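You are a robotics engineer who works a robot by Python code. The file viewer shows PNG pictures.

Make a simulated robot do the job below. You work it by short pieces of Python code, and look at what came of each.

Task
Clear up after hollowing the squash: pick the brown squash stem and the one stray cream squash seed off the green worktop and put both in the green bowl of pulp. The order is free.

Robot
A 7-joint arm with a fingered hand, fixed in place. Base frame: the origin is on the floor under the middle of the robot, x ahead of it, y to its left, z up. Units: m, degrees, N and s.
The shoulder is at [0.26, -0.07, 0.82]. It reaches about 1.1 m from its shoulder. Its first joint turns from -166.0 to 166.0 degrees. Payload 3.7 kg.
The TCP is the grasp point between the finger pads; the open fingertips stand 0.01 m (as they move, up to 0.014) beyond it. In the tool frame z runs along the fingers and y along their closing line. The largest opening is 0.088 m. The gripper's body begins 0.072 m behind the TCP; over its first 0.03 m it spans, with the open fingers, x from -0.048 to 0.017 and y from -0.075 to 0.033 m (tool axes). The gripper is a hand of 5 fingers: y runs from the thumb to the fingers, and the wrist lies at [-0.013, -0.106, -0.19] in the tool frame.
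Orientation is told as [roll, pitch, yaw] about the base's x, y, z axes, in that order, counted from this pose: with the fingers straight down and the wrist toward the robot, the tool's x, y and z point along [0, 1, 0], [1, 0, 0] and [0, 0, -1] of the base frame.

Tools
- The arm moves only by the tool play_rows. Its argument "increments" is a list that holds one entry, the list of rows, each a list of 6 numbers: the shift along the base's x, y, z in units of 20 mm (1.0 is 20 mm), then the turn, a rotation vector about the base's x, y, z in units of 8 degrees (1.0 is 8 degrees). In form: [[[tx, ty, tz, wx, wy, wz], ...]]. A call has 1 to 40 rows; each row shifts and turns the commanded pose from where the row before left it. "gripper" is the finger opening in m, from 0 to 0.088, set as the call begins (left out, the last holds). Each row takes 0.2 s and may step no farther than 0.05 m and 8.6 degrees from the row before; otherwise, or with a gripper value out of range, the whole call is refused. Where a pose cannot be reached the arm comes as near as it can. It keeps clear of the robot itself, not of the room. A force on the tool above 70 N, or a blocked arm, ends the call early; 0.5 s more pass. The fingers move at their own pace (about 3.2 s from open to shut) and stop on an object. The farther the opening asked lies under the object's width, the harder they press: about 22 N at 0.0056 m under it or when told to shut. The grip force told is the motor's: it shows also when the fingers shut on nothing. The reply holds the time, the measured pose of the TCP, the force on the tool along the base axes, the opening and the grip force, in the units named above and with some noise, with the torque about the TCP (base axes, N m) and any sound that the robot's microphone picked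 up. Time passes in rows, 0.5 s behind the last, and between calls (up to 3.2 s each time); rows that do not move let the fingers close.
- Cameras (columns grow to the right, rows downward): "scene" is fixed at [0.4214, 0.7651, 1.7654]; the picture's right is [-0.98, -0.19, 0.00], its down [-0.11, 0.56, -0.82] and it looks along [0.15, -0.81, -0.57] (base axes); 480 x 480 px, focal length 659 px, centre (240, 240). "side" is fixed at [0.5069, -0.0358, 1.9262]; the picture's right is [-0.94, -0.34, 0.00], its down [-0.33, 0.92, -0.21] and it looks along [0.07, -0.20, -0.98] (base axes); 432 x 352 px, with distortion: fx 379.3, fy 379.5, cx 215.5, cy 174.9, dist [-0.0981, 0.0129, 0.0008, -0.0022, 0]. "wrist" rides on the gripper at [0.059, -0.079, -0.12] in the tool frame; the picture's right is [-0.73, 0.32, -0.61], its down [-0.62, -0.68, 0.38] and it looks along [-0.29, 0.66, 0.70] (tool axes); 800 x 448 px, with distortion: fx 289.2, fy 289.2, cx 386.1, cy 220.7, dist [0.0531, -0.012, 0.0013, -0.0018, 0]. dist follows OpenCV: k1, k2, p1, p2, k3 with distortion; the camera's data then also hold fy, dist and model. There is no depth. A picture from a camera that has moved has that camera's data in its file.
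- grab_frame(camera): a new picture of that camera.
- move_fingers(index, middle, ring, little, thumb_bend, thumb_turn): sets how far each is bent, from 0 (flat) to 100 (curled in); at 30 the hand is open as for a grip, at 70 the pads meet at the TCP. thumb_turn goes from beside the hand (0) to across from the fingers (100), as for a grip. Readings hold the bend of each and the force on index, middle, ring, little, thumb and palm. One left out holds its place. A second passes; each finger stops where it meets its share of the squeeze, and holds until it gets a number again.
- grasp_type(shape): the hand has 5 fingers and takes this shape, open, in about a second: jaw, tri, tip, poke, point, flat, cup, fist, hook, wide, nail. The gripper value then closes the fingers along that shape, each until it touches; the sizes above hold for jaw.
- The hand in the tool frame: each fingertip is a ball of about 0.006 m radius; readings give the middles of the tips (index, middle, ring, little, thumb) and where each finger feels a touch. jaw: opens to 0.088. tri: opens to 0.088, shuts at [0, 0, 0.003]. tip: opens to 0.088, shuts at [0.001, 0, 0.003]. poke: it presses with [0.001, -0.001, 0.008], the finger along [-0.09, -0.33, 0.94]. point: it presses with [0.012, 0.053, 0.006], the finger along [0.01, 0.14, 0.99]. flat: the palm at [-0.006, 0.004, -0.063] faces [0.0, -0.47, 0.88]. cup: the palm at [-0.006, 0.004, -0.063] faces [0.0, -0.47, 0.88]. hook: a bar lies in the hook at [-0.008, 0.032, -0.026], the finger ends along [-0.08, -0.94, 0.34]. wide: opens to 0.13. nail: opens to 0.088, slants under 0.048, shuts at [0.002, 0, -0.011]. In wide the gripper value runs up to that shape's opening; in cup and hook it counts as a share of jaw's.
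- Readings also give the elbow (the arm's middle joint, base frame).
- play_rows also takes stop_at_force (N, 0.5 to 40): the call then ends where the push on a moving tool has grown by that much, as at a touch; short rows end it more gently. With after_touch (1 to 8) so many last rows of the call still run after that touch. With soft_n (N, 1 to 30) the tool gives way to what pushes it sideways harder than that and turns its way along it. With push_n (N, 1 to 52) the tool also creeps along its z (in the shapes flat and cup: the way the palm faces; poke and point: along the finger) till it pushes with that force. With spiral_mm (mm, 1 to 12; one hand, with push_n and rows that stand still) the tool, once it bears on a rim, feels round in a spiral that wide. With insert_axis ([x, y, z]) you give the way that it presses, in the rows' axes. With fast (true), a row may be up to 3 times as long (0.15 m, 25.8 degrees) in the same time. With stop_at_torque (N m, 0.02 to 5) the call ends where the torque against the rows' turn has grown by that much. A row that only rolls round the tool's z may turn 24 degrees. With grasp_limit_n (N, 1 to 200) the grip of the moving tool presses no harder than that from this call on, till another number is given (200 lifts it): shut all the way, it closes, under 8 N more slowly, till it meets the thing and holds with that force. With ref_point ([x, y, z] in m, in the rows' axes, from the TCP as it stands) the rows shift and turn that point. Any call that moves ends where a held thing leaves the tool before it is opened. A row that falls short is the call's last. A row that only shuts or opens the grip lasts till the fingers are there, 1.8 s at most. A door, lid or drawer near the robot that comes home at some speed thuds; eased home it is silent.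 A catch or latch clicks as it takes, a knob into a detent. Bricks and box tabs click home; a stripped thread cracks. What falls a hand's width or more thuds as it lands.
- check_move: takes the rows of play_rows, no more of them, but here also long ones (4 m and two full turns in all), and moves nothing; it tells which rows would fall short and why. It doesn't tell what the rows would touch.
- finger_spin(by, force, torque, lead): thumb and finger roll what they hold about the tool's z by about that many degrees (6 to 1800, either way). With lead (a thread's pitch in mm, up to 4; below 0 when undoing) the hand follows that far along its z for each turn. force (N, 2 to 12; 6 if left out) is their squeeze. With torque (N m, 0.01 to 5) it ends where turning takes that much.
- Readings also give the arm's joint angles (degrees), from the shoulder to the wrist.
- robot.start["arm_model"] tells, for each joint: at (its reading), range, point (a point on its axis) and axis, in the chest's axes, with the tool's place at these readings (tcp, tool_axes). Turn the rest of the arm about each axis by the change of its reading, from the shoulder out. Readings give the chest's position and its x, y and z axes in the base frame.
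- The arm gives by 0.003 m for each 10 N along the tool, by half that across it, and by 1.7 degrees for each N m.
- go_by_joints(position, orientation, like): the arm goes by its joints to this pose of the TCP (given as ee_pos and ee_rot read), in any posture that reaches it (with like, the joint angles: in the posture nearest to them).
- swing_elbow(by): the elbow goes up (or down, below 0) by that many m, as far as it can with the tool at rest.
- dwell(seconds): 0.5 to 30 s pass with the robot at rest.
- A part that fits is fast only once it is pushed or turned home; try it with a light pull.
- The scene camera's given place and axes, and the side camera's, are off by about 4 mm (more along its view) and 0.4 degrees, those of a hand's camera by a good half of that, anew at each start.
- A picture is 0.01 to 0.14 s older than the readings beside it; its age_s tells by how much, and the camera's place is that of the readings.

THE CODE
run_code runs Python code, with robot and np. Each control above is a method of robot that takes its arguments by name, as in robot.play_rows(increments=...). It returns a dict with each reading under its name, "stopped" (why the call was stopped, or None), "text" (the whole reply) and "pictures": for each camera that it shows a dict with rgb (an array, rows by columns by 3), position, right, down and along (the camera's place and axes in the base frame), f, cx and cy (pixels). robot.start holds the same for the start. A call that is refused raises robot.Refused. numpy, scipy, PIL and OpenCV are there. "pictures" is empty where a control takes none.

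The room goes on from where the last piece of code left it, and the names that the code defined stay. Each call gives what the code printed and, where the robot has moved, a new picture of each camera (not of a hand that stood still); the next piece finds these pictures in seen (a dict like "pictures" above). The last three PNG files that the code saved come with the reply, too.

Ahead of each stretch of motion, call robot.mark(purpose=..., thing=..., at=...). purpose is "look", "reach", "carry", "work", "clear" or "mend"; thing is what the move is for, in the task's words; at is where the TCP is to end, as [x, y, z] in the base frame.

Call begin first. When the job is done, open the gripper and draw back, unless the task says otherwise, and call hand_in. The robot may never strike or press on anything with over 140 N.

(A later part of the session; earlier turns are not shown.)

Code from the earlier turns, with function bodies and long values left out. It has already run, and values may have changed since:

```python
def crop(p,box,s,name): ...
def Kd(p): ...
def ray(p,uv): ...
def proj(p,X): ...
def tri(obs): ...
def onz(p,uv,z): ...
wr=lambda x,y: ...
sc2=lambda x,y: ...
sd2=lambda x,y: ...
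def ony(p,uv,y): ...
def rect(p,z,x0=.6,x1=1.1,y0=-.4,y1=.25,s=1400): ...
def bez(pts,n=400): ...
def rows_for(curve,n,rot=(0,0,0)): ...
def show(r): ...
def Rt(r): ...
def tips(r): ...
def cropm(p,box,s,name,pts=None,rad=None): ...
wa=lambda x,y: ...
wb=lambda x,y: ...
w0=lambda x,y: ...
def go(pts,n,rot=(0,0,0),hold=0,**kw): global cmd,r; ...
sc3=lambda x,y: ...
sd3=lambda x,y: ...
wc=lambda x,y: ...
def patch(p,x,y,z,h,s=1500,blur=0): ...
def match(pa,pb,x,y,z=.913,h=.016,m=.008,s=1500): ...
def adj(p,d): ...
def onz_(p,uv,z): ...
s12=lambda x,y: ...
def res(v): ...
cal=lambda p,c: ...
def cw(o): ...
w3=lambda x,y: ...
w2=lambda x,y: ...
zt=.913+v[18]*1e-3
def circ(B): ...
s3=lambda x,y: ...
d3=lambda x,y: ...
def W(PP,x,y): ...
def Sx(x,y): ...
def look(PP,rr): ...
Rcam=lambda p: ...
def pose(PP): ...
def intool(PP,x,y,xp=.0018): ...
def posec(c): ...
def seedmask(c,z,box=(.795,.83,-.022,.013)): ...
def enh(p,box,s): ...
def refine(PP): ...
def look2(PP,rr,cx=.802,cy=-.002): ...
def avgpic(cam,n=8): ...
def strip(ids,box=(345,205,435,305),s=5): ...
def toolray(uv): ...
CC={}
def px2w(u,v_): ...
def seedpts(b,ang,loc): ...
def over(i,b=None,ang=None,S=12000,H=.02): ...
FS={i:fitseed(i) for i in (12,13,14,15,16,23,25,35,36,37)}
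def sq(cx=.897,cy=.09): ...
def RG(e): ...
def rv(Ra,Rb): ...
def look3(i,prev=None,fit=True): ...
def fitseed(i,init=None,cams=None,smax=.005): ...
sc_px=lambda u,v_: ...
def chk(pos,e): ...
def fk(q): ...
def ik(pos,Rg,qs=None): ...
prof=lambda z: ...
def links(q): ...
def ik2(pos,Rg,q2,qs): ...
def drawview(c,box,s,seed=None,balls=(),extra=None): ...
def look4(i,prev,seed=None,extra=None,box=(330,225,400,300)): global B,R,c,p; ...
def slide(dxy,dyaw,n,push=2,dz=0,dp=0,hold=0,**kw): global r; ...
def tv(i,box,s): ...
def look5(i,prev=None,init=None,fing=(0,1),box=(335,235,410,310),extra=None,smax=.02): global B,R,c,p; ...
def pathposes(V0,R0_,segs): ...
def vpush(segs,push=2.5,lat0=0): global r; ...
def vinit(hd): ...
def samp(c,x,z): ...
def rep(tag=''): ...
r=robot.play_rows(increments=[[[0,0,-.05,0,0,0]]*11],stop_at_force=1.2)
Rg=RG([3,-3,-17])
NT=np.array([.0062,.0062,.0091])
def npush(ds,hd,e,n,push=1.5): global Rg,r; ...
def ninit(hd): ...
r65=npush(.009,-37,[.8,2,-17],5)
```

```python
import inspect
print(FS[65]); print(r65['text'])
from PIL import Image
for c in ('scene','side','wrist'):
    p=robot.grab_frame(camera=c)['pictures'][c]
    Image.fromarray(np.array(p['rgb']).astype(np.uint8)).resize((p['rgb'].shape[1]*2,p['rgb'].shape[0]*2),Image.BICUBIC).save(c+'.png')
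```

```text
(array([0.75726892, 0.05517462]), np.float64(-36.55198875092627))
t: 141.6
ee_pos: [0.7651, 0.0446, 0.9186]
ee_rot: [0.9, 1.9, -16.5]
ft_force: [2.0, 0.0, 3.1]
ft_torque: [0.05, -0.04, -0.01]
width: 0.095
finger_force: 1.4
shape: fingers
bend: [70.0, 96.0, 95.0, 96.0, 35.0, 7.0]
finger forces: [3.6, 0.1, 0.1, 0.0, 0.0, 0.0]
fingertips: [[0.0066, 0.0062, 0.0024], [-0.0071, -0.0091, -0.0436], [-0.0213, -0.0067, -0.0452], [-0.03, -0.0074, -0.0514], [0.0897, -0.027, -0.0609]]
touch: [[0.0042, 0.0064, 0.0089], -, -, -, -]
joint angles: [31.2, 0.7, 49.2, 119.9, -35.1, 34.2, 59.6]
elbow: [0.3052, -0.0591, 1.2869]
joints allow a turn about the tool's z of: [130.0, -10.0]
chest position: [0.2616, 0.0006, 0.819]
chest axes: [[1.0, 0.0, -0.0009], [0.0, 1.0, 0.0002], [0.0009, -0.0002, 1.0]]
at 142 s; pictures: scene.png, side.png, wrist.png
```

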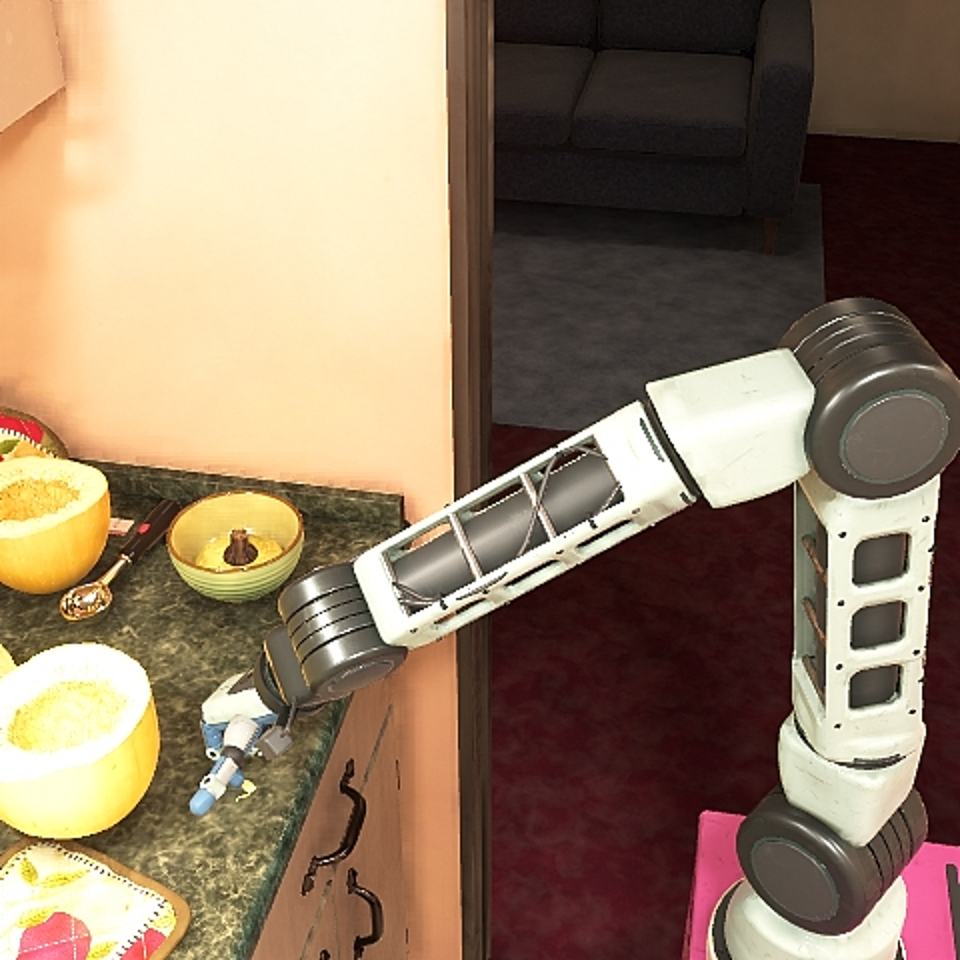

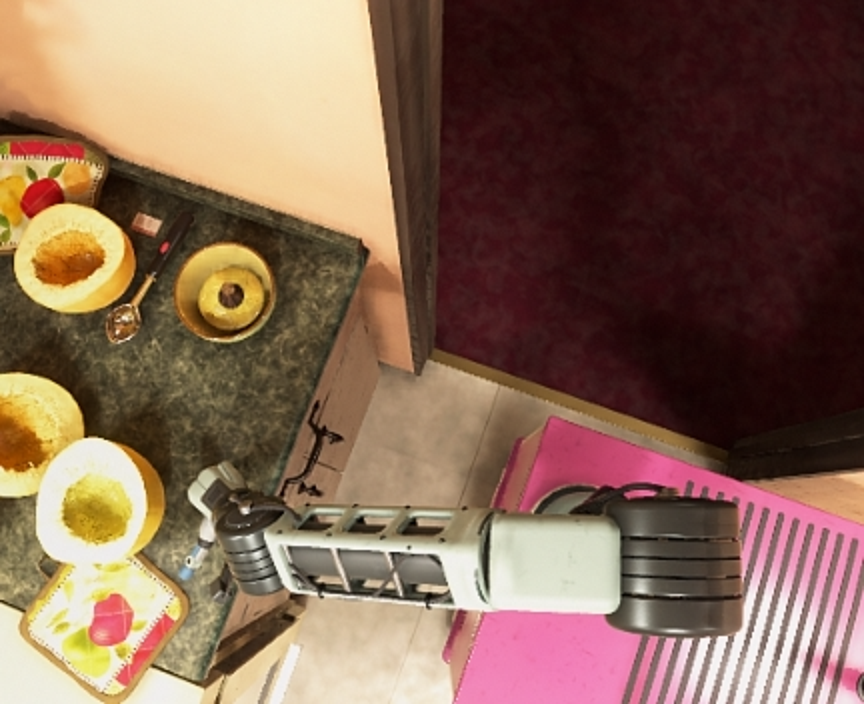

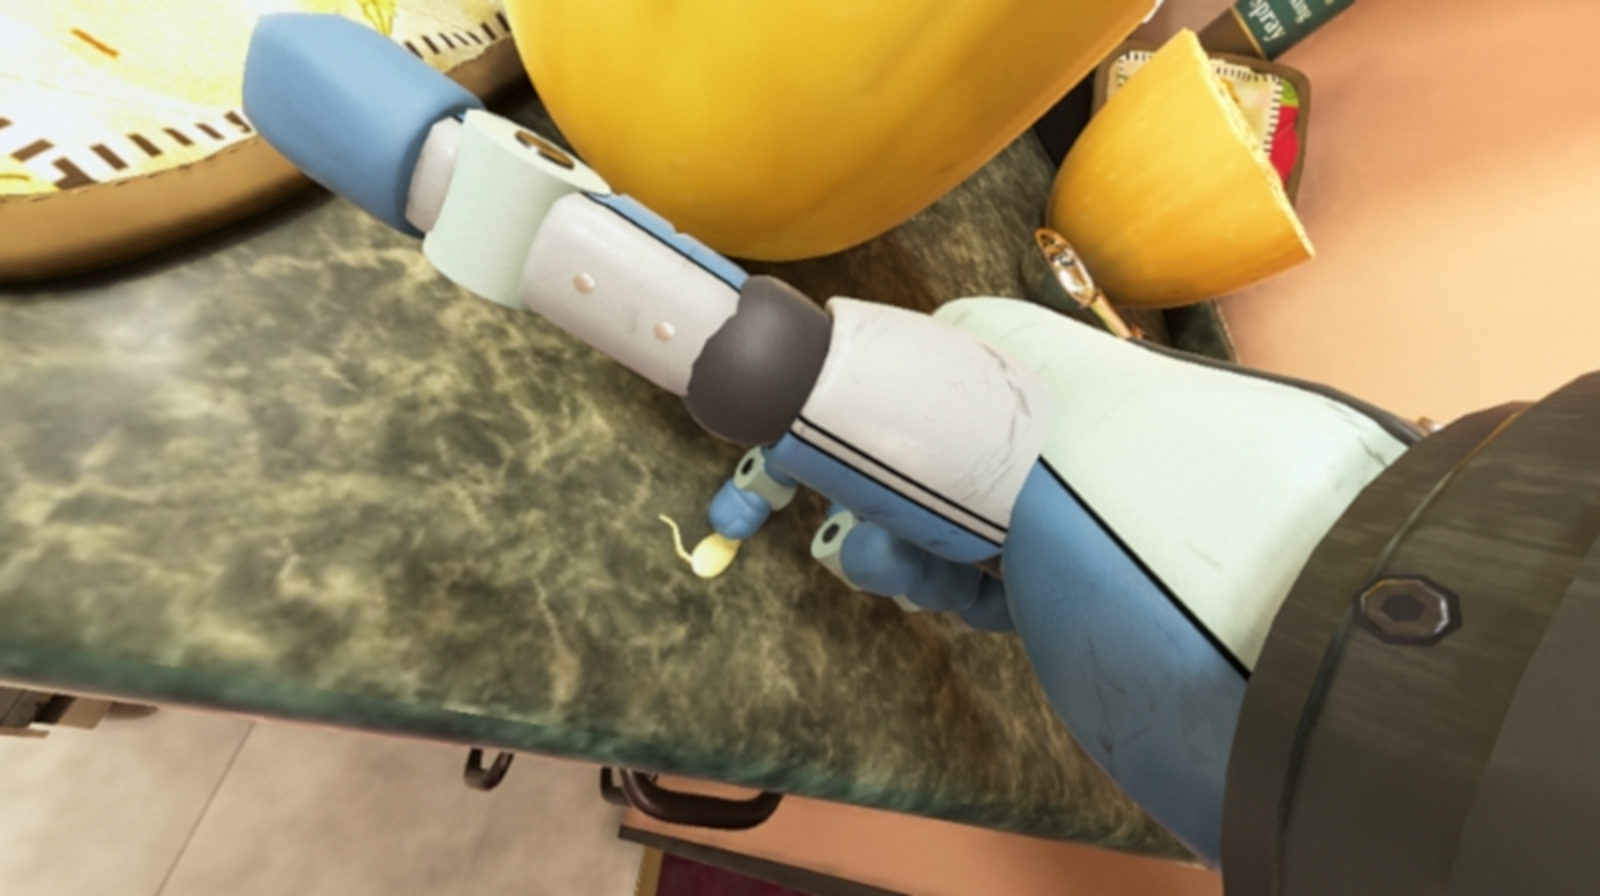

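```python
print(NT, zt)
for i in range(55,66):
    q=globals().get('r%d'%i)
    if q is None or i not in FS: 
        print(i,None); continue
    try:
        p,R=posec(CC[i])
    except Exception as e:
        print(i,e); continue
    Bi=np.array(q['fingertips'])[[0,1]]@R.T+p
    b,a=FS[i][:2];ar=np.radians(a);ea=np.array([np.cos(ar),np.sin(ar)]);en=np.array([-ea[1],ea[0]])
    print(i,q['t'],'rot',q['ee_rot'],'bend',q['bend'][:2],'idx',((Bi[0]-[0,0,zt])*1000).round(1),'blunt',(b*1000).round(1),'a',round(a,1),'com',((b+.0082*ea)*1000).round(1),'pt',((b+.0188*ea)*1000).round(1),'idx in seed',(np.array([(Bi[0,:2]-b)@ea,(Bi[0,:2]-b)@en])*1000).round(1))
ims=[enh(CC[i],(315,235,390,310),5) for i in range(60,66) if i in CC]
Image.fromarray(np.vstack([np.hstack(ims[:3]),np.hstack(ims[-3:])])).save('a.png')
```

```text
[0.0062 0.0062 0.0091] 0.9096142966357214
55 120.1 rot [-2.3, -44.1, -31.7] bend [69.0, 94.0] idx [783.8  32.9   9.4] blunt [776.2  37.9] a -30.0 com [783.3  33.8] pt [792.5  28.5] idx in seed [ 9.1 -0.5]
56 121.2 rot [-2.3, -44.1, -31.7] bend [70.0, 96.0] idx [782.7  33.4   6. ] blunt [775.9  38.5] a -26.4 com [783.3  34.9] pt [792.8  30.2] idx in seed [ 8.4 -1.6]
57 122.7 rot [-2.3, -44.1, -31.7] bend [70.0, 96.0] idx [778.3  33.6   5.6] blunt [773.5  39.3] a -9.5 com [781.5  38. ] pt [792.   36.2] idx in seed [ 5.7 -4.8]
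58 127.8 rot [0.1, -8.1, -24.3] bend [69.0, 96.0] idx [717.   59.1  -1.2] blunt [770.4  44.2] a -15.5 com [778.3  42. ] pt [788.5  39.2] idx in seed [-55.4   0.1]
59 None
60 None
61 None
62 None
63 138.7 rot [2.9, -3.0, -17.0] bend [70.0, 96.0] idx [791.9  38.9   7.4] blunt [769.6  45.7] a -17.7 com [777.4  43.2] pt [787.5  39.9] idx in seed [23.4  0.3]
64 140.3 rot [1.7, 1.2, -15.0] bend [70.0, 96.0] idx [779.4  43.6   7.5] blunt [762.2  50.4] a -23.6 com [769.7  47.2] pt [779.4  42.9] idx in seed [18.5  0.6]
65 141.6 rot [0.9, 1.9, -16.5] bend [70.0, 96.0] idx [772.6  49.7   7.8] blunt [757.3  55.2] a -36.6 com [763.9  50.3] pt [772.4  44. ] idx in seed [15.6  4.7]
at 142 s; pictures: a.png
```

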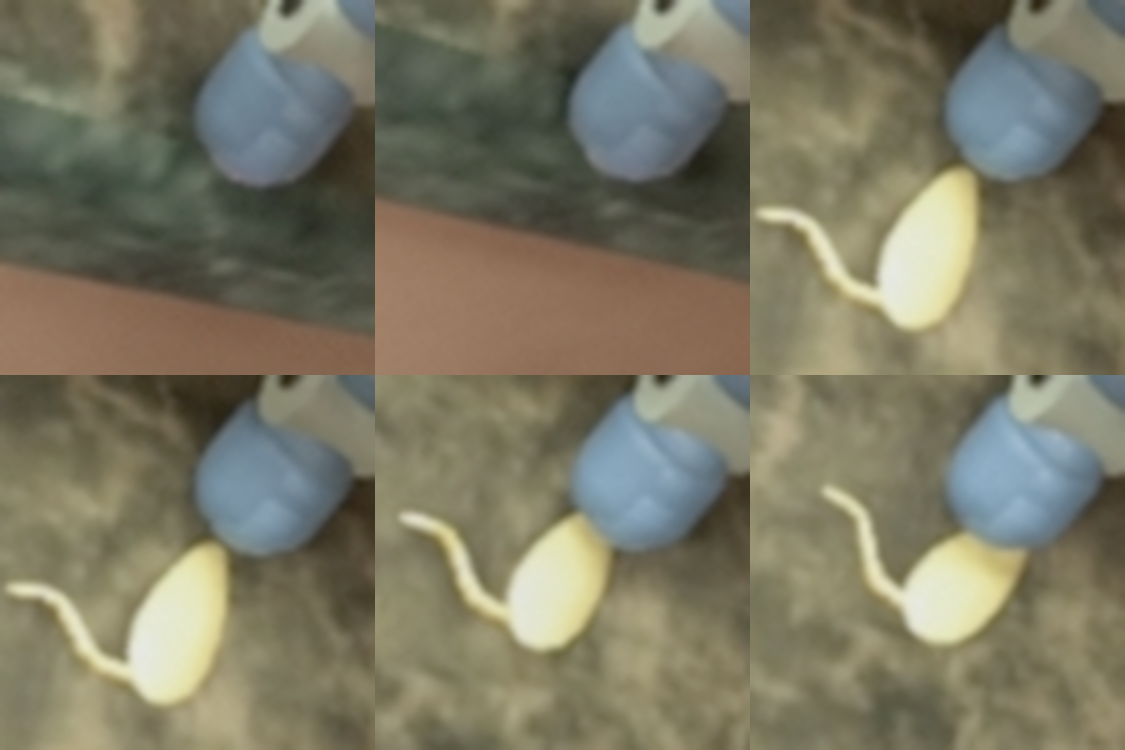

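```python
for i in range(8,66):
    q=globals().get('r%d'%i)
    if not isinstance(q,dict) or 'ft_force' not in q: continue
    t=q.get('touch')
    tt=[]
    if t:
        for k in (0,1,4):
            if t[k] is not None and not isinstance(t[k],str): tt.append((k,((np.array(t[k])-q['fingertips'][k])*1000).round(1).tolist()))
    s=''
    if i in FS: s='seed %s %.0f'%((np.array(FS[i][0])*1000).round(1),FS[i][1])
    print(i,q['t'],q.get('shape'),(np.array(q['ee_pos'])*1000).round(1).tolist(),q['ee_rot'],'F',q['ft_force'],'w',q['width'],'ff',q.get('finger forces',q.get('finger_forces')),tt,s)
```

```text
0, 0.0, 0.0, 0.0] [] 
12 39.6 nail [804.1, -4.1, 906.5] [-0.3, -8.1, 16.8] F [0.3, 0.7, 4.5] w 0.0138 ff [0.1, 0.1, 0.1, 0.0, 4.3, 0.0] [(4, [-2.6, -1.8, 6.4])] seed [800.1   5.9] -74
13 41.7 nail [803.7, -4.0, 905.4] [-0.2, -8.1, 16.8] F [1.4, 1.1, 3.5] w 0.0045 ff [0.1, 0.0, 0.0, 0.0, 3.3, 0.0] [(4, [-0.2, -1.3, 6.0])] seed [799.6   6.2] -68
14 43.3 nail [803.4, -3.0, 905.7] [0.0, -3.8, 16.8] F [0.2, 1.7, 2.5] w 0.0087 ff [0.1, 0.0, 0.0, 0.1, 2.7, 0.0] [(4, [0.1, -0.1, 6.3])] seed [799.5   6.2] -68
15 45.5 nail [802.2, -3.6, 905.2] [-0.1, -1.2, 16.8] F [0.6, 0.4, 2.1] w 0.0031 ff [2.6, 0.1, 0.0, 0.0, 0.0, 0.0] [(0, [2.7, -4.9, 2.5])] seed [797.2   6.7] -67
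16 46.5 nail [802.1, -3.7, 912.2] [-0.1, -1.2, 16.8] F [-0.4, -0.3, 0.3] w 0.0023 ff [0.0, 0.1, 0.0, 0.1, 0.1, 0.0] [] seed [797.3   6.6] -66
17 48.8 nail [805.3, -9.7, 912.8] [-28.1, -3.8, 26.1] F [0.9, -0.1, -0.1] w 0.0087 ff [0.1, 0.0, 0.0, 0.0, 0.0, 0.0] [] 
18 50.0 nail [806.1, -8.0, 907.2] [-27.9, -3.8, 26.0] F [0.6, -0.7, 4.5] w 0.012 ff [0.4, 0.0, 0.0, 0.0, 3.5, 0.0] [(0, [3.3, -5.0, 6.8]), (4, [5.4, 4.5, 5.8])] 
19 51.0 nail [806.3, -7.7, 907.0] [-28.1, -3.9, 25.9] F [0.6, -1.7, 3.2] w 0.0117 ff [2.2, 0.0, 0.1, 0.0, 1.9, 0.1] [(0, [3.9, -3.9, 6.0]), (4, [4.2, 4.1, 7.2])] 
20 52.0 nail [806.3, -7.7, 906.9] [-28.0, -3.9, 26.0] F [1.0, 0.1, 3.8] w 0.0102 ff [2.1, 0.0, 0.1, 0.1, 1.4, 0.0] [(0, [4.4, -3.8, 6.3]), (4, [4.9, 1.2, 5.8])] 
21 53.4 nail [806.1, -7.8, 907.2] [-27.8, -5.9, 26.0] F [-0.1, -0.5, 1.8] w 0.0066 ff [0.4, 0.1, 0.1, 0.0, 1.6, 0.0] [(0, [3.0, -2.3, 5.3]), (4, [3.3, -2.4, 4.9])] 
22 54.9 nail [805.9, -7.9, 907.7] [-27.8, -5.9, 25.9] F [0.6, 0.4, 0.7] w 0.0043 ff [1.0, 0.0, 0.0, 0.0, 0.6, 0.0] [(0, [2.8, -4.3, 5.2]), (4, [3.3, -0.9, 6.2])] 
23 55.6 nail [806.0, -8.1, 907.7] [-27.8, -5.9, 25.9] F [-0.3, 0.4, 2.4] w 0.0039 ff [0.8, 0.1, 0.0, 0.0, 1.1, 0.1] [(0, [3.2, -1.9, 5.9]), (4, [2.9, -2.6, 6.4])] seed [798.9   8.6] -68
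24 56.8 nail [804.9, -7.6, 913.1] [-27.9, -5.9, 25.9] F [0.0, -0.2, 0.9] w 0.0033 ff [0.1, 0.0, 0.0, 0.0, 0.1, 0.0] [] 
25 58.8 nail [805.8, -4.8, 907.9] [-30.2, -5.1, 27.0] F [-0.8, -0.5, 4.0] w 0.0096 ff [0.0, 0.0, 0.0, 0.0, 3.9, 0.0] [(4, [4.1, 2.0, 5.9])] seed [798.5   8.9] -67
26 61.2 nail [806.4, -5.4, 908.6] [-30.1, -5.2, 27.0] F [1.7, -0.3, 2.8] w 0.0 ff [5.7, 0.0, 0.0, 0.0, 0.1, 0.1] [(0, [1.7, -4.0, 2.5])] 
27 62.9 nail [801.2, 7.2, 912.5] [-36.0, -4.7, 24.9] F [-0.4, -0.1, -0.1] w 0.0084 ff [0.1, 0.0, 0.0, 0.0, 0.0, 0.0] [] 
28 64.0 nail [799.6, 6.4, 908.8] [-35.9, -4.8, 24.9] F [0.0, -0.9, 0.2] w 0.0093 ff [0.1, 0.0, 0.1, 0.0, 1.7, 0.0] [(4, [4.9, 4.3, 5.9])] 
29 65.0 nail [799.6, 6.2, 908.6] [-35.9, -4.7, 25.0] F [-0.7, -1.1, 1.4] w 0.0083 ff [0.0, 0.0, 0.0, 0.0, 1.5, 0.0] [(4, [5.0, 4.6, 5.1])] 
30 66.0 nail [799.6, 6.2, 908.6] [-35.9, -4.7, 24.9] F [-0.7, -0.5, 1.7] w 0.008 ff [0.0, 0.0, 0.0, 0.1, 1.5, 0.0] [(4, [4.3, 3.7, 5.4])] 
31 67.2 nail [800.1, 6.4, 908.6] [-35.9, -4.8, 24.9] F [-0.2, 0.7, 2.3] w 0.0042 ff [2.8, 0.0, 0.0, 0.0, 2.2, 0.0] [(0, [3.4, -2.0, 6.0]), (4, [1.5, 3.8, 5.5])] 
32 68.4 nail [799.5, 4.2, 910.8] [-35.9, -4.7, 24.9] F [0.1, -0.1, 0.2] w 0.0031 ff [0.5, 0.0, 0.0, 0.0, 0.4, 0.1] [(0, [4.0, -2.9, 5.4]), (4, [1.5, 4.0, 6.2])] 
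33 69.3 nail [799.7, 5.1, 913.3] [-35.9, -4.8, 24.9] F [0.0, -0.3, 0.3] w 0.0 ff [0.0, 0.1, 0.1, 0.0, 0.0, 0.1] [] 
34 70.7 nail [803.9, 5.4, 913.9] [-35.0, -3.3, 37.0] F [0.6, -0.2, -1.1] w 0.0078 ff [0.1, 0.1, 0.0, 0.0, 0.0, 0.0] [] 
35 72.0 nail [803.6, 5.9, 909.2] [-35.1, -3.3, 36.9] F [0.9, -1.2, 6.3] w 0.0093 ff [2.2, 0.1, 0.1, 0.1, 3.3, 0.1] [(0, [2.6, -4.1, 5.4]), (4, [4.5, 4.0, 6.9])] seed [794.8  16.9] -52
36 73.4 nail [803.6, 6.3, 908.8] [-35.1, -3.4, 36.9] F [0.9, -0.3, 5.8] w 0.0051 ff [4.7, 0.0, 0.0, 0.0, 3.3, 0.0] [(0, [2.0, -4.7, 4.9]), (4, [3.7, 3.7, 5.5])] seed [794.2  18.5] -65
37 75.5 nail [804.6, 6.5, 912.1] [-35.1, -3.3, 36.8] F [-0.6, -0.2, -0.3] w 0.0 ff [0.0, 0.1, 0.0, 0.0, 0.0, 0.0] [] seed [792.6  17.7] -53
38 78.5 nail [799.2, 7.8, 906.1] [-5.0, -3.9, 35.8] F [1.5, -1.1, 3.9] w 0.0099 ff [1.4, 0.1, 0.0, 0.1, 3.0, 0.1] [(0, [3.3, -4.4, 6.3]), (4, [2.1, -0.8, 6.0])] seed [792.6  17.7] -52
39 80.2 nail [799.1, 8.7, 904.0] [-5.0, -5.2, 36.0] F [-0.8, 0.9, 5.4] w 0.0031 ff [3.4, 0.0, 0.1, 0.1, 3.1, 0.0] [(0, [3.1, -2.9, 3.0]), (4, [2.5, -1.8, 4.8])] seed [784.7  26.7] -52
40 81.6 nail [802.9, 13.4, 904.7] [-5.0, -5.2, 36.0] F [-1.1, -2.4, 5.4] w 0.0033 ff [1.1, 0.0, 0.0, 0.0, 4.0, 0.0] [(0, [3.3, -4.9, 6.1]), (4, [2.8, -1.9, 6.5])] seed [784.7  27.8] -41
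41 91.3 fingers [779.1, 26.9, 956.4] [-4.9, -35.2, -40.1] F [-0.7, 1.1, -0.9] w 0.0726 ff [0.0, 0.0, 0.0, 0.0, 0.1, 0.0] [] 
42 94.1 fingers [778.8, 27.0, 955.9] [-4.9, -35.2, -40.1] F [0.4, -0.5, 1.0] w 0.0604 ff [0.1, 0.0, 0.1, 0.0, 0.0, 0.0] [] 
43 95.8 fingers [787.4, 19.9, 954.1] [-4.9, -35.0, -40.0] F [0.4, 0.3, 0.2] w 0.0902 ff [0.0, 0.0, 0.0, 0.0, 0.1, 0.0] [] 
44 96.8 fingers [787.4, 19.8, 954.1] [-4.9, -35.0, -40.0] F [-0.1, 0.7, 0.2] w 0.1024 ff [0.0, 0.0, 0.0, 0.0, 0.1, 0.0] [] 
45 98.6 fingers [781.5, 24.5, 925.0] [-4.9, -35.1, -40.2] F [0.1, 0.1, 0.0] w 0.1025 ff [0.1, 0.0, 0.0, 0.0, 0.0, 0.1] [] 
46 101.3 fingers [788.6, 17.4, 919.4] [-5.2, -38.7, -40.3] F [-0.2, 0.3, 0.5] w 0.0963 ff [0.0, 0.0, 0.0, 0.1, 0.1, 0.0] [] seed [784.7  27.8] -36
47 102.8 fingers [788.5, 18.2, 917.3] [-5.2, -38.6, -35.9] F [0.6, 0.3, -0.6] w 0.0963 ff [0.1, 0.0, 0.0, 0.1, 0.0, 0.0] [] 
48 104.1 fingers [787.6, 16.7, 914.8] [-5.2, -38.6, -35.9] F [0.0, -1.1, 2.4] w 0.096 ff [2.7, 0.0, 0.0, 0.1, 0.1, 0.0] [(0, [0.6, -2.5, 2.9])] 
49 106.2 fingers [770.7, 28.6, 914.5] [-5.2, -39.2, -28.8] F [2.5, -0.1, 5.3] w 0.0964 ff [4.7, 0.1, 0.1, 0.1, 0.1, 0.0] [(0, [2.2, -0.7, 4.6])] seed [784.2  37.8] -44
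50 109.4 fingers [796.4, 25.8, 914.7] [-0.3, -38.6, -40.8] F [0.6, 0.0, -0.6] w 0.0965 ff [0.0, 0.1, 0.1, 0.0, 0.0, 0.0] [] 
51 111.2 fingers [796.4, 25.8, 914.7] [-0.3, -38.6, -40.8] F [0.5, 0.3, -0.5] w 0.0965 ff [0.0, 0.0, 0.0, 0.1, 0.1, 0.1] [] seed [784.   36.9] -42
52 112.1 fingers [796.7, 26.1, 914.7] [-0.2, -38.6, -40.7] F [-1.0, -0.3, 3.7] w 0.0965 ff [0.1, 3.8, 0.1, 0.0, 0.0, 0.0] [(1, [-0.7, 0.3, 4.1])] seed [783.9  36.8] -42
53 114.8 fingers [775.6, 43.0, 916.1] [-9.8, -38.3, -24.8] F [-0.9, -0.5, 1.1] w 0.0961 ff [1.9, 0.1, 0.0, 0.0, 0.0, 0.0] [(0, [2.8, -2.0, 5.7])] seed [773.5  49.7] -78
54 117.8 fingers [778.5, 33.4, 918.7] [-2.2, -44.1, -35.7] F [0.6, -0.1, 0.1] w 0.097 ff [0.0, 0.1, 0.1, 0.0, 0.0, 0.0] [] seed [775.7  38.9] -32
55 120.1 fingers [776.4, 32.1, 917.4] [-2.3, -44.1, -31.7] F [-0.1, -1.3, -0.6] w 0.097 ff [0.1, 0.0, 0.1, 0.1, 0.0, 0.1] [] seed [776.2  37.9] -30
56 121.2 fingers [774.5, 33.0, 913.9] [-2.3, -44.1, -31.7] F [-0.7, 0.2, 0.4] w 0.0963 ff [0.5, 0.1, 0.0, 0.0, 0.0, 0.1] [(0, [1.6, -3.4, 3.7])] seed [775.9  38.5] -26
57 122.7 fingers [770.5, 35.2, 913.4] [-2.3, -44.1, -31.7] F [0.1, 0.4, 0.3] w 0.0975 ff [0.1, 0.1, 0.1, 0.1, 0.1, 0.0] [] seed [773.5  39.3] -10
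58 127.8 fingers [709.1, 57.6, 911.1] [0.1, -8.1, -24.3] F [0.1, 0.6, 0.9] w 0.0967 ff [1.4, 0.1, 0.0, 0.1, 0.0, 0.0] [(0, [4.2, 1.4, 6.1])] seed [770.4  44.2] -15
60 131.9 fingers [715.5, 58.1, 916.6] [0.1, -8.1, -24.3] F [-0.3, 0.3, 0.9] w 0.095 ff [0.3, 0.0, 0.0, 0.0, 0.0, 0.0] [] 
61 134.3 fingers [712.2, 57.7, 912.9] [0.1, -8.1, -24.3] F [-1.3, 0.0, 0.7] w 0.0946 ff [0.7, 0.0, 0.1, 0.0, 0.0, 0.0] [(0, [3.7, 5.2, 2.2])] 
62 136.3 fingers [706.1, 58.5, 912.3] [0.1, -8.1, -24.3] F [0.4, -0.4, 0.4] w 0.0947 ff [0.3, 0.0, 0.0, 0.0, 0.1, 0.0] [(0, [3.1, 0.1, 7.1])] 
63 138.7 fingers [783.2, 34.0, 918.9] [2.9, -3.0, -17.0] F [0.7, 0.8, 0.6] w 0.0947 ff [1.4, 0.1, 0.0, 0.1, 0.0, 0.1] [(0, [-2.1, 0.6, 6.4])] seed [769.6  45.7] -18
64 140.3 fingers [771.1, 39.1, 919.0] [1.7, 1.2, -15.0] F [0.8, -1.3, 0.4] w 0.0951 ff [0.9, 0.1, 0.0, 0.0, 0.0, 0.0] [(0, [-3.0, 1.2, 7.4])] seed [762.2  50.4] -24
65 141.6 fingers [765.1, 44.6, 918.6] [0.9, 1.9, -16.5] F [2.0, 0.0, 3.1] w 0.095 ff [3.6, 0.1, 0.1, 0.0, 0.0, 0.0] [(0, [-2.4, 0.2, 6.5])] seed [757.3  55.2] -37
at 142 s; pictures: none, as the robot has not moved
```

```python
def npath(pts,e,n,push=None,hold=0,pre=0,**kw):
    global r,Rg
    Rn=RG(e)
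    rows=[[0]*6]*pre+rows_for(bez([np.zeros(3)]+[np.array(q,float)/1000 for q in pts]),n,rv(Rg,Rn))+[[0]*6]*hold;Rg=Rn
    if push: kw.update(push_n=push,insert_axis=[0,0,-1])
    r=robot.play_rows(increments=[rows],ref_point=(Rt(r)@NT).round(4).tolist(),**kw)
    print(r['t'],r['stopped'],r['ee_pos'],r['ee_rot'],'F',r['ft_force'],'ff',r.get('finger forces',r.get('finger_forces')),'nail',((Rt(r)@NT+r['ee_pos']-[0,0,zt])*1000).round(1));return r
r=r65
print(((Rt(r)@NT+r['ee_pos']-[0,0,zt])*1000).round(1))
robot.mark(purpose='work',thing='squash seed',at=[0.766,0.042,0.919])
npath([(1.5,0,6),(-2.5,-12,7),(-2.5,-12,.8)],[.8,2,-8],6)
npath([(0,5,0),(2.4,9.8,0)],[.8,2,-2],6,push=1.5)
r66=r
```

```text
[ 7.726e+02  4.900e+01 -2.000e-01]
143.3 None [0.7634, 0.0316, 0.9192] [0.7, 2.2, -7.6] F [0.4, 0.7, 0.0] ff [0.1, 0.0, 0.0, 0.0, 0.1, 0.1] nail [7.70e+02 3.71e+01 3.00e-01]
144.9 None [0.7662, 0.0409, 0.9188] [0.7, 2.3, -1.8] F [-0.2, 0.0, 0.4] ff [0.7, 0.0, 0.0, 0.0, 0.1, 0.0] nail [ 7.722e+02  4.700e+01 -1.000e-01]
at 145 s; pictures: scene, wrist, side
```

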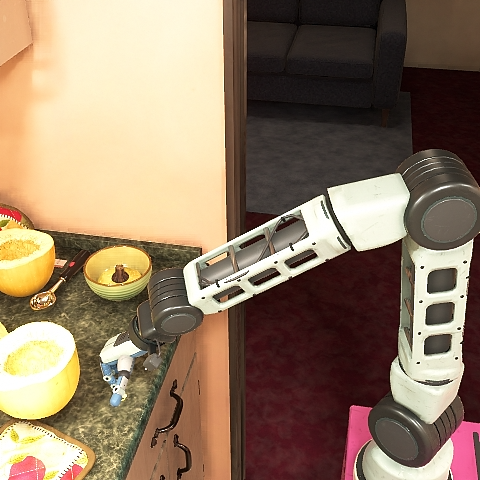

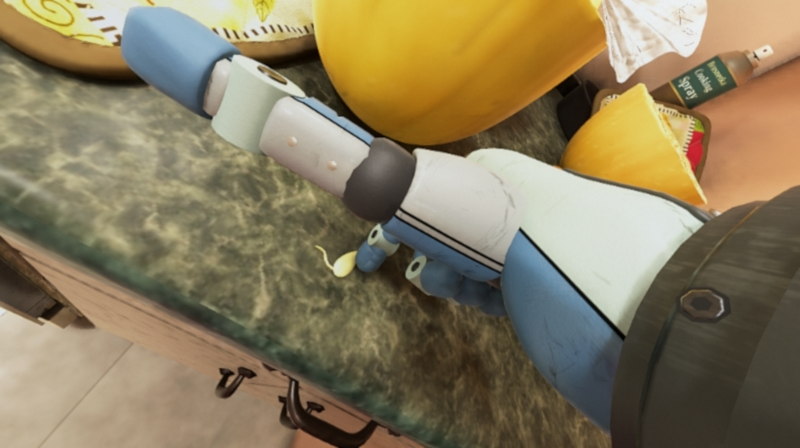

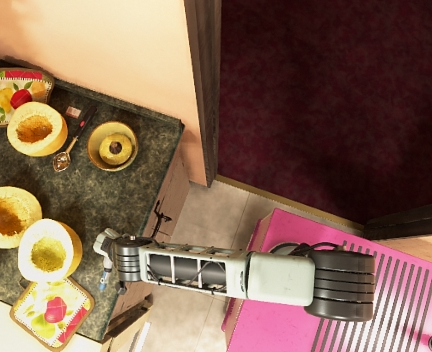

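```python
P66=dict(seen);look5(66,65,(np.array([.7565,.053]),-5),fing=(0,),box=(315,235,390,310))
```

```text
pnp 74 0.14 [-0.9  0.4  1. ]
balls [[770.0, 46.5, 8.7]]
touch 0 [ 0.8 -1.8 -7.5] [770.8, 44.7, 1.3]
seed [0.7569 0.0578] -18.9 balls in seed frame [[16.1, -6.5]]
at 145 s; pictures: a.png, b.png
```

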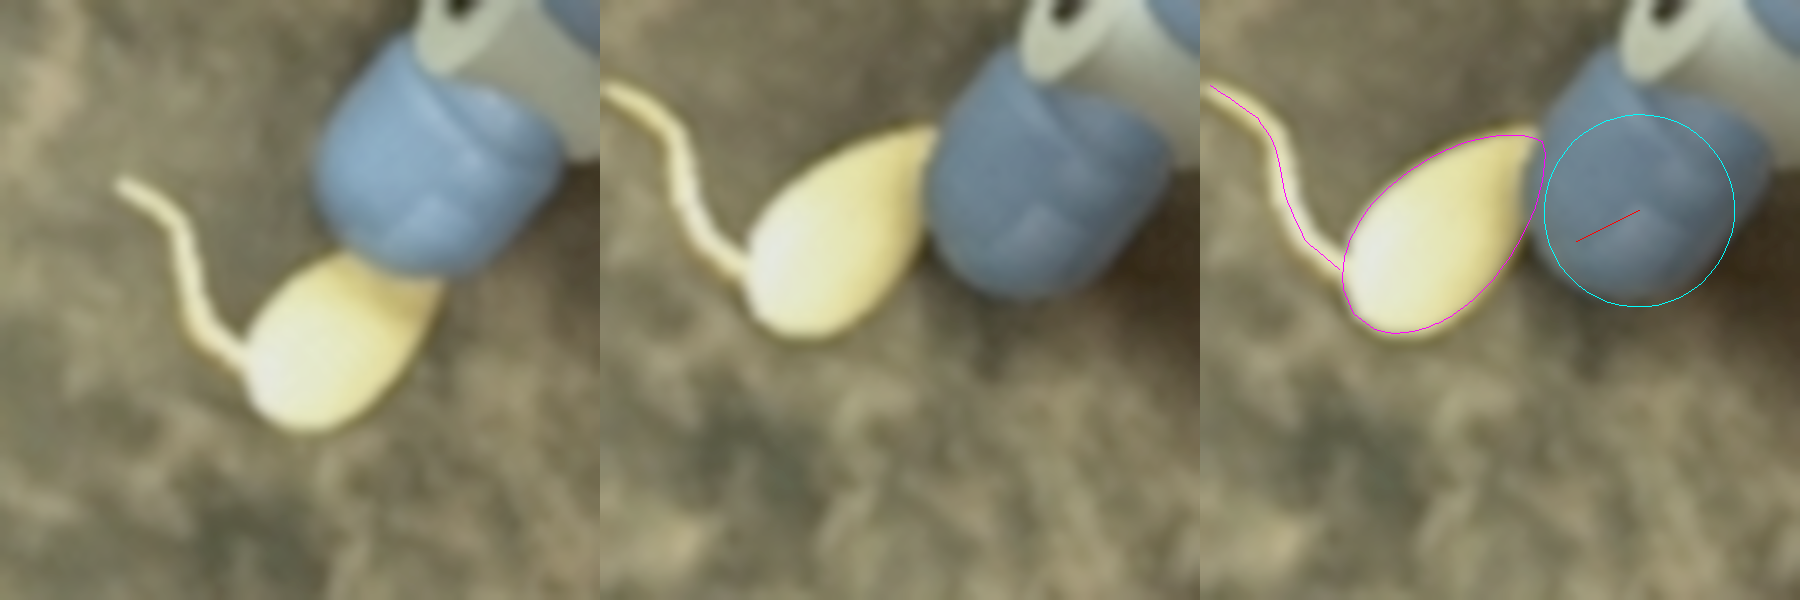

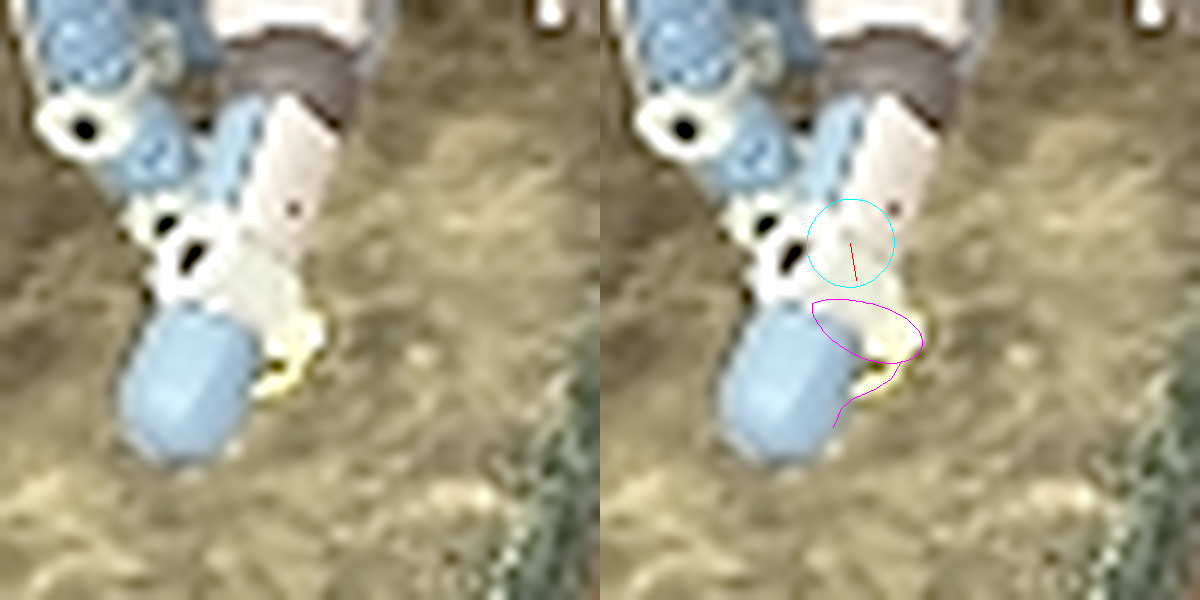

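```python
npath([(2,4.5,0),(3,9,0)],[.8,2,0],5,push=1.5);r67=r
```

```text
146.3 None [0.7691, 0.0497, 0.9182] [0.7, 2.4, 0.3] F [-0.2, -0.3, 1.8] ff [1.6, 0.0, 0.0, 0.1, 0.0, 0.0] nail [ 7.749e+02  5.600e+01 -7.000e-01]
at 146 s; pictures: scene, wrist, side
```

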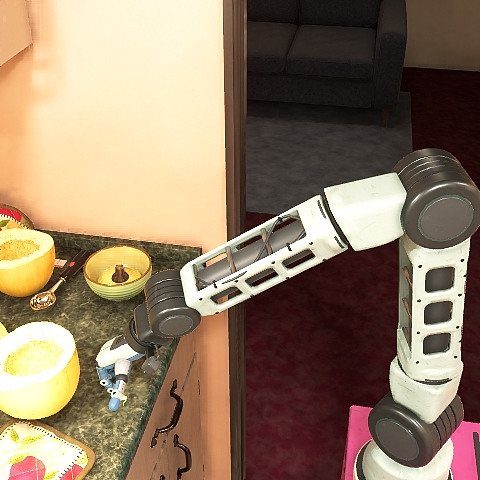

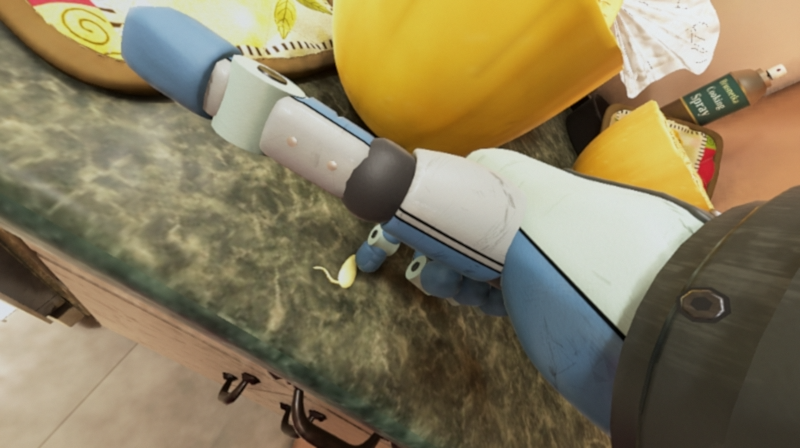

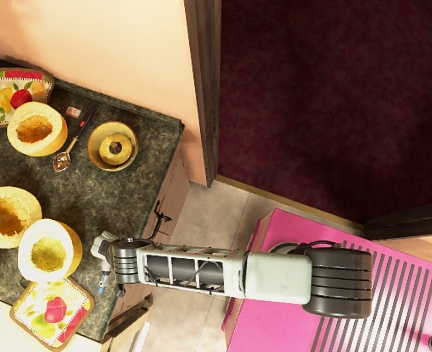

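```python
P67=dict(seen);look5(67,66,(np.array([.7573,.0605]),2),fing=(0,),box=(310,230,385,305))
```

```text
pnp 77 0.15 [-1.3  0.2  1. ]
balls [[772.3, 55.2, 8.2]]
touch 0 [ 0.3 -2.5 -7.9] [772.6, 52.7, 0.4]
seed [0.7554 0.0595] 6.1 balls in seed frame [[16.3, -6.0]]
at 146 s; pictures: a.png, b.png
```

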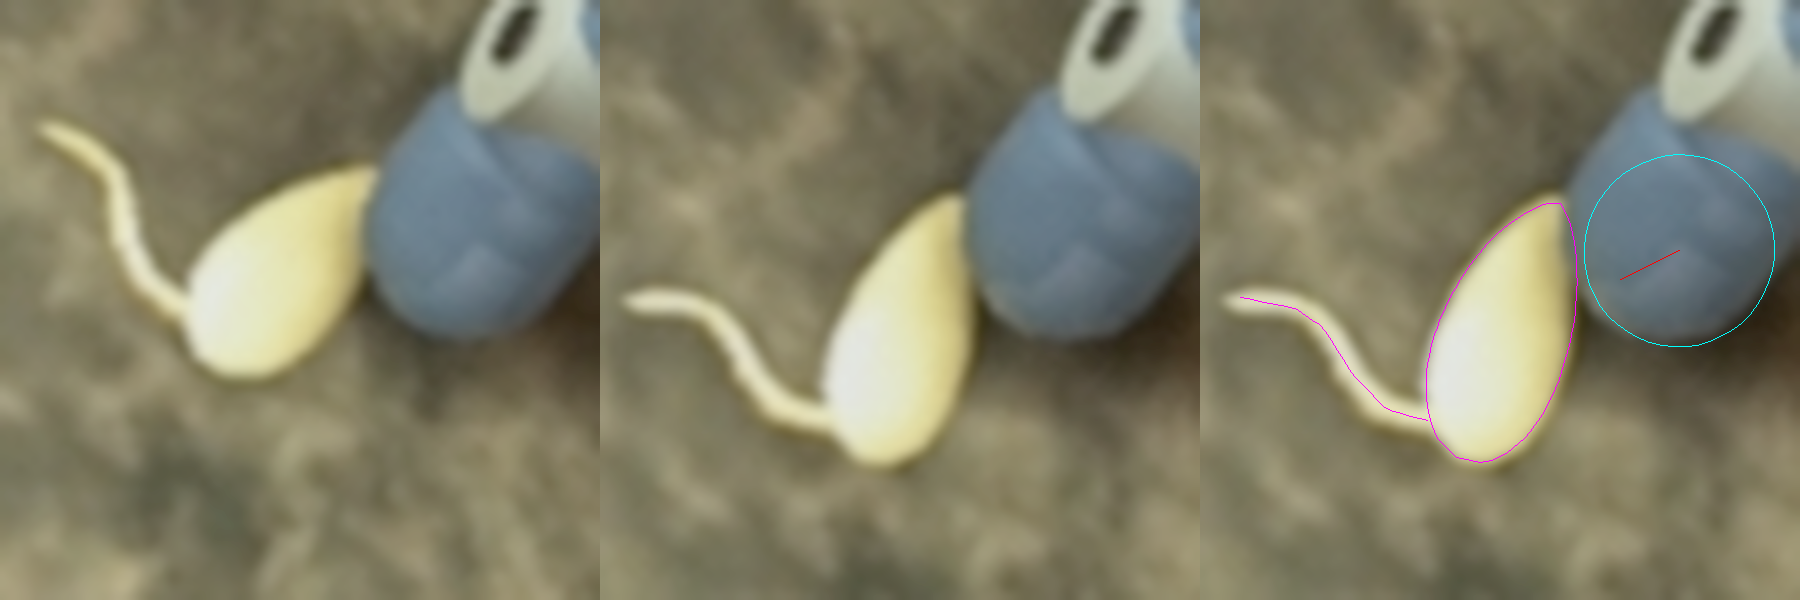

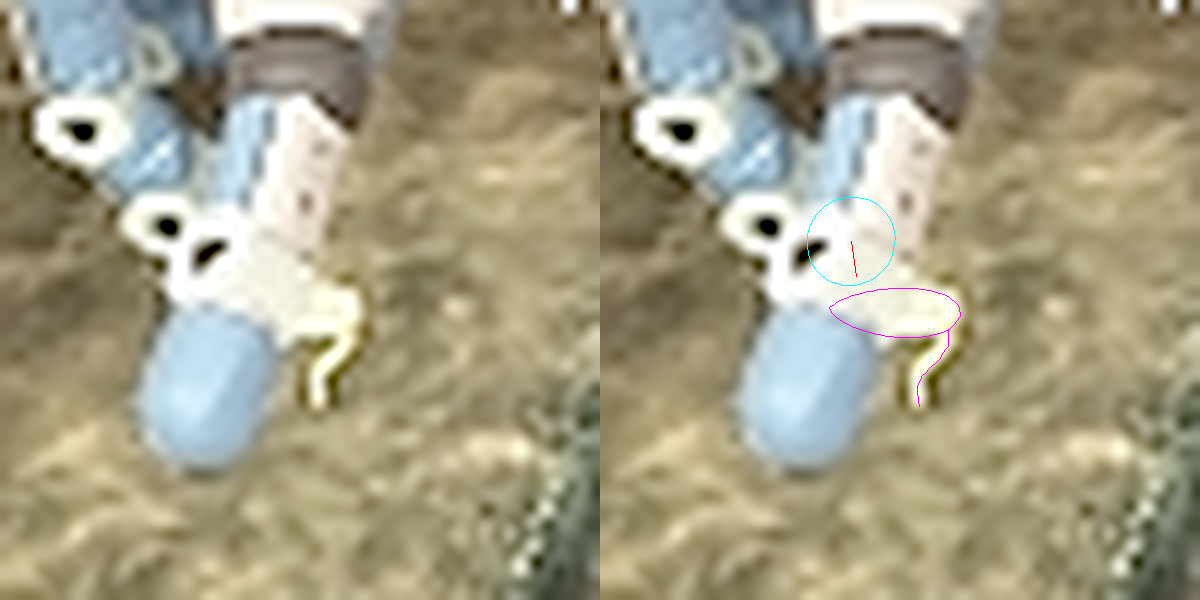

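```python
ims=[]
for i in (46,47,48,49,55,56,57):
    PP=globals().get('P%d'%i)
    if PP is None: print(i,'no pic');continue
    if i not in CC: CC[i]=refine(PP)[0]
    q=globals()['r%d'%i];p,R=posec(CC[i]);Bi=np.array(q['fingertips'])[0]@R.T+p
    f=FS.get(i) or fitseed(i,FS[46],[CC[i]],smax=.005)
    b,a=f[:2];ar=np.radians(a);ea=np.array([np.cos(ar),np.sin(ar)]);en=np.array([-ea[1],ea[0]])
    print(i,q['t'],((Bi-[0,0,zt])*1000).round(1),(b*1000).round(1),round(a,1),'in seed',(np.array([(Bi[:2]-b)@ea,(Bi[:2]-b)@en])*1000).round(1),q['fingertips'][0])
    ims.append(drawview(CC[i],(335,235,400,305),7,f,[Bi]))
while len(ims)<8: ims.append(ims[0]*0)
Image.fromarray(np.vstack([np.hstack(ims[:4]),np.hstack(ims[4:8])])).save('a.png')
print(robot.start['arm_model'])
```

```text
46 101.3 [797.1  16.7   9.4] [784.7  27.8] -36.0 in seed [16.6 -1.7] [0.0053, 0.0059, 0.0041]
47 102.8 [797.4  17.8   7.2] [785.  27.] -33.1 in seed [15.4 -0.9] [0.0053, 0.0059, 0.0041]
48 104.1 [797.6  17.9   5.4] [786.2  24.7] -32.3 in seed [13.3  0.3] [0.0057, 0.0065, 0.0036]
49 106.2 [779.8  29.3   4.5] [784.2  37.8] -43.6 in seed [ 2.7 -9.2] [0.0055, 0.0056, 0.0038]
55 120.1 [783.8  32.9   9.4] [776.2  37.9] -30.0 in seed [ 9.1 -0.5] [0.0055, 0.0057, 0.0033]
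56 121.2 [782.7  33.4   6. ] [775.9  38.5] -26.4 in seed [ 8.4 -1.6] [0.0047, 0.0052, 0.0032]
57 122.7 [778.3  33.6   5.6] [773.5  39.3] -9.5 in seed [ 5.7 -4.8] [0.0031, 0.0067, 0.0032]
{'at': [-20.6, -41.35, -52.42, 84.36, -12.25, 89.49, -36.89], 'range': [[-164.0, 164.0], [-84.0, 118.0], [-147.0, 147.0], [2.0, 147.0], [-164.0, 164.0], [-115.0, 115.0], [-172.0, 172.0]], 'point': [[-0.0003, -0.0694, -0.1595], [-0.0004, -0.0692, 0.0005], [-0.0869, -0.1016, 0.1056], [-0.2593, -0.2016, 0.3675], [-0.2029, -0.2883, 0.4601], [-0.022, -0.4571, 0.5939], [0.0201, -0.4572, 0.538]], 'axis': [[0.0005, -0.001, -1.0], [-0.3519, 0.936, -0.0011], [-0.6187, -0.2317, 0.7507], [0.342, 0.7808, 0.5229], [0.6431, -0.6002, 0.4756], [0.4797, 0.7998, 0.3609], [0.6027, -0.0014, -0.798]], 'slides': [False, False, False, False, False, False, False], 'tcp': [0.0841, -0.4448, 0.4041], 'tool_axes': [[0.0008, 1.0, -0.0011], [1.0, -0.0008, 0.0011], [0.0011, -0.0011, -1.0]]}
at 146 s; pictures: a.png
```

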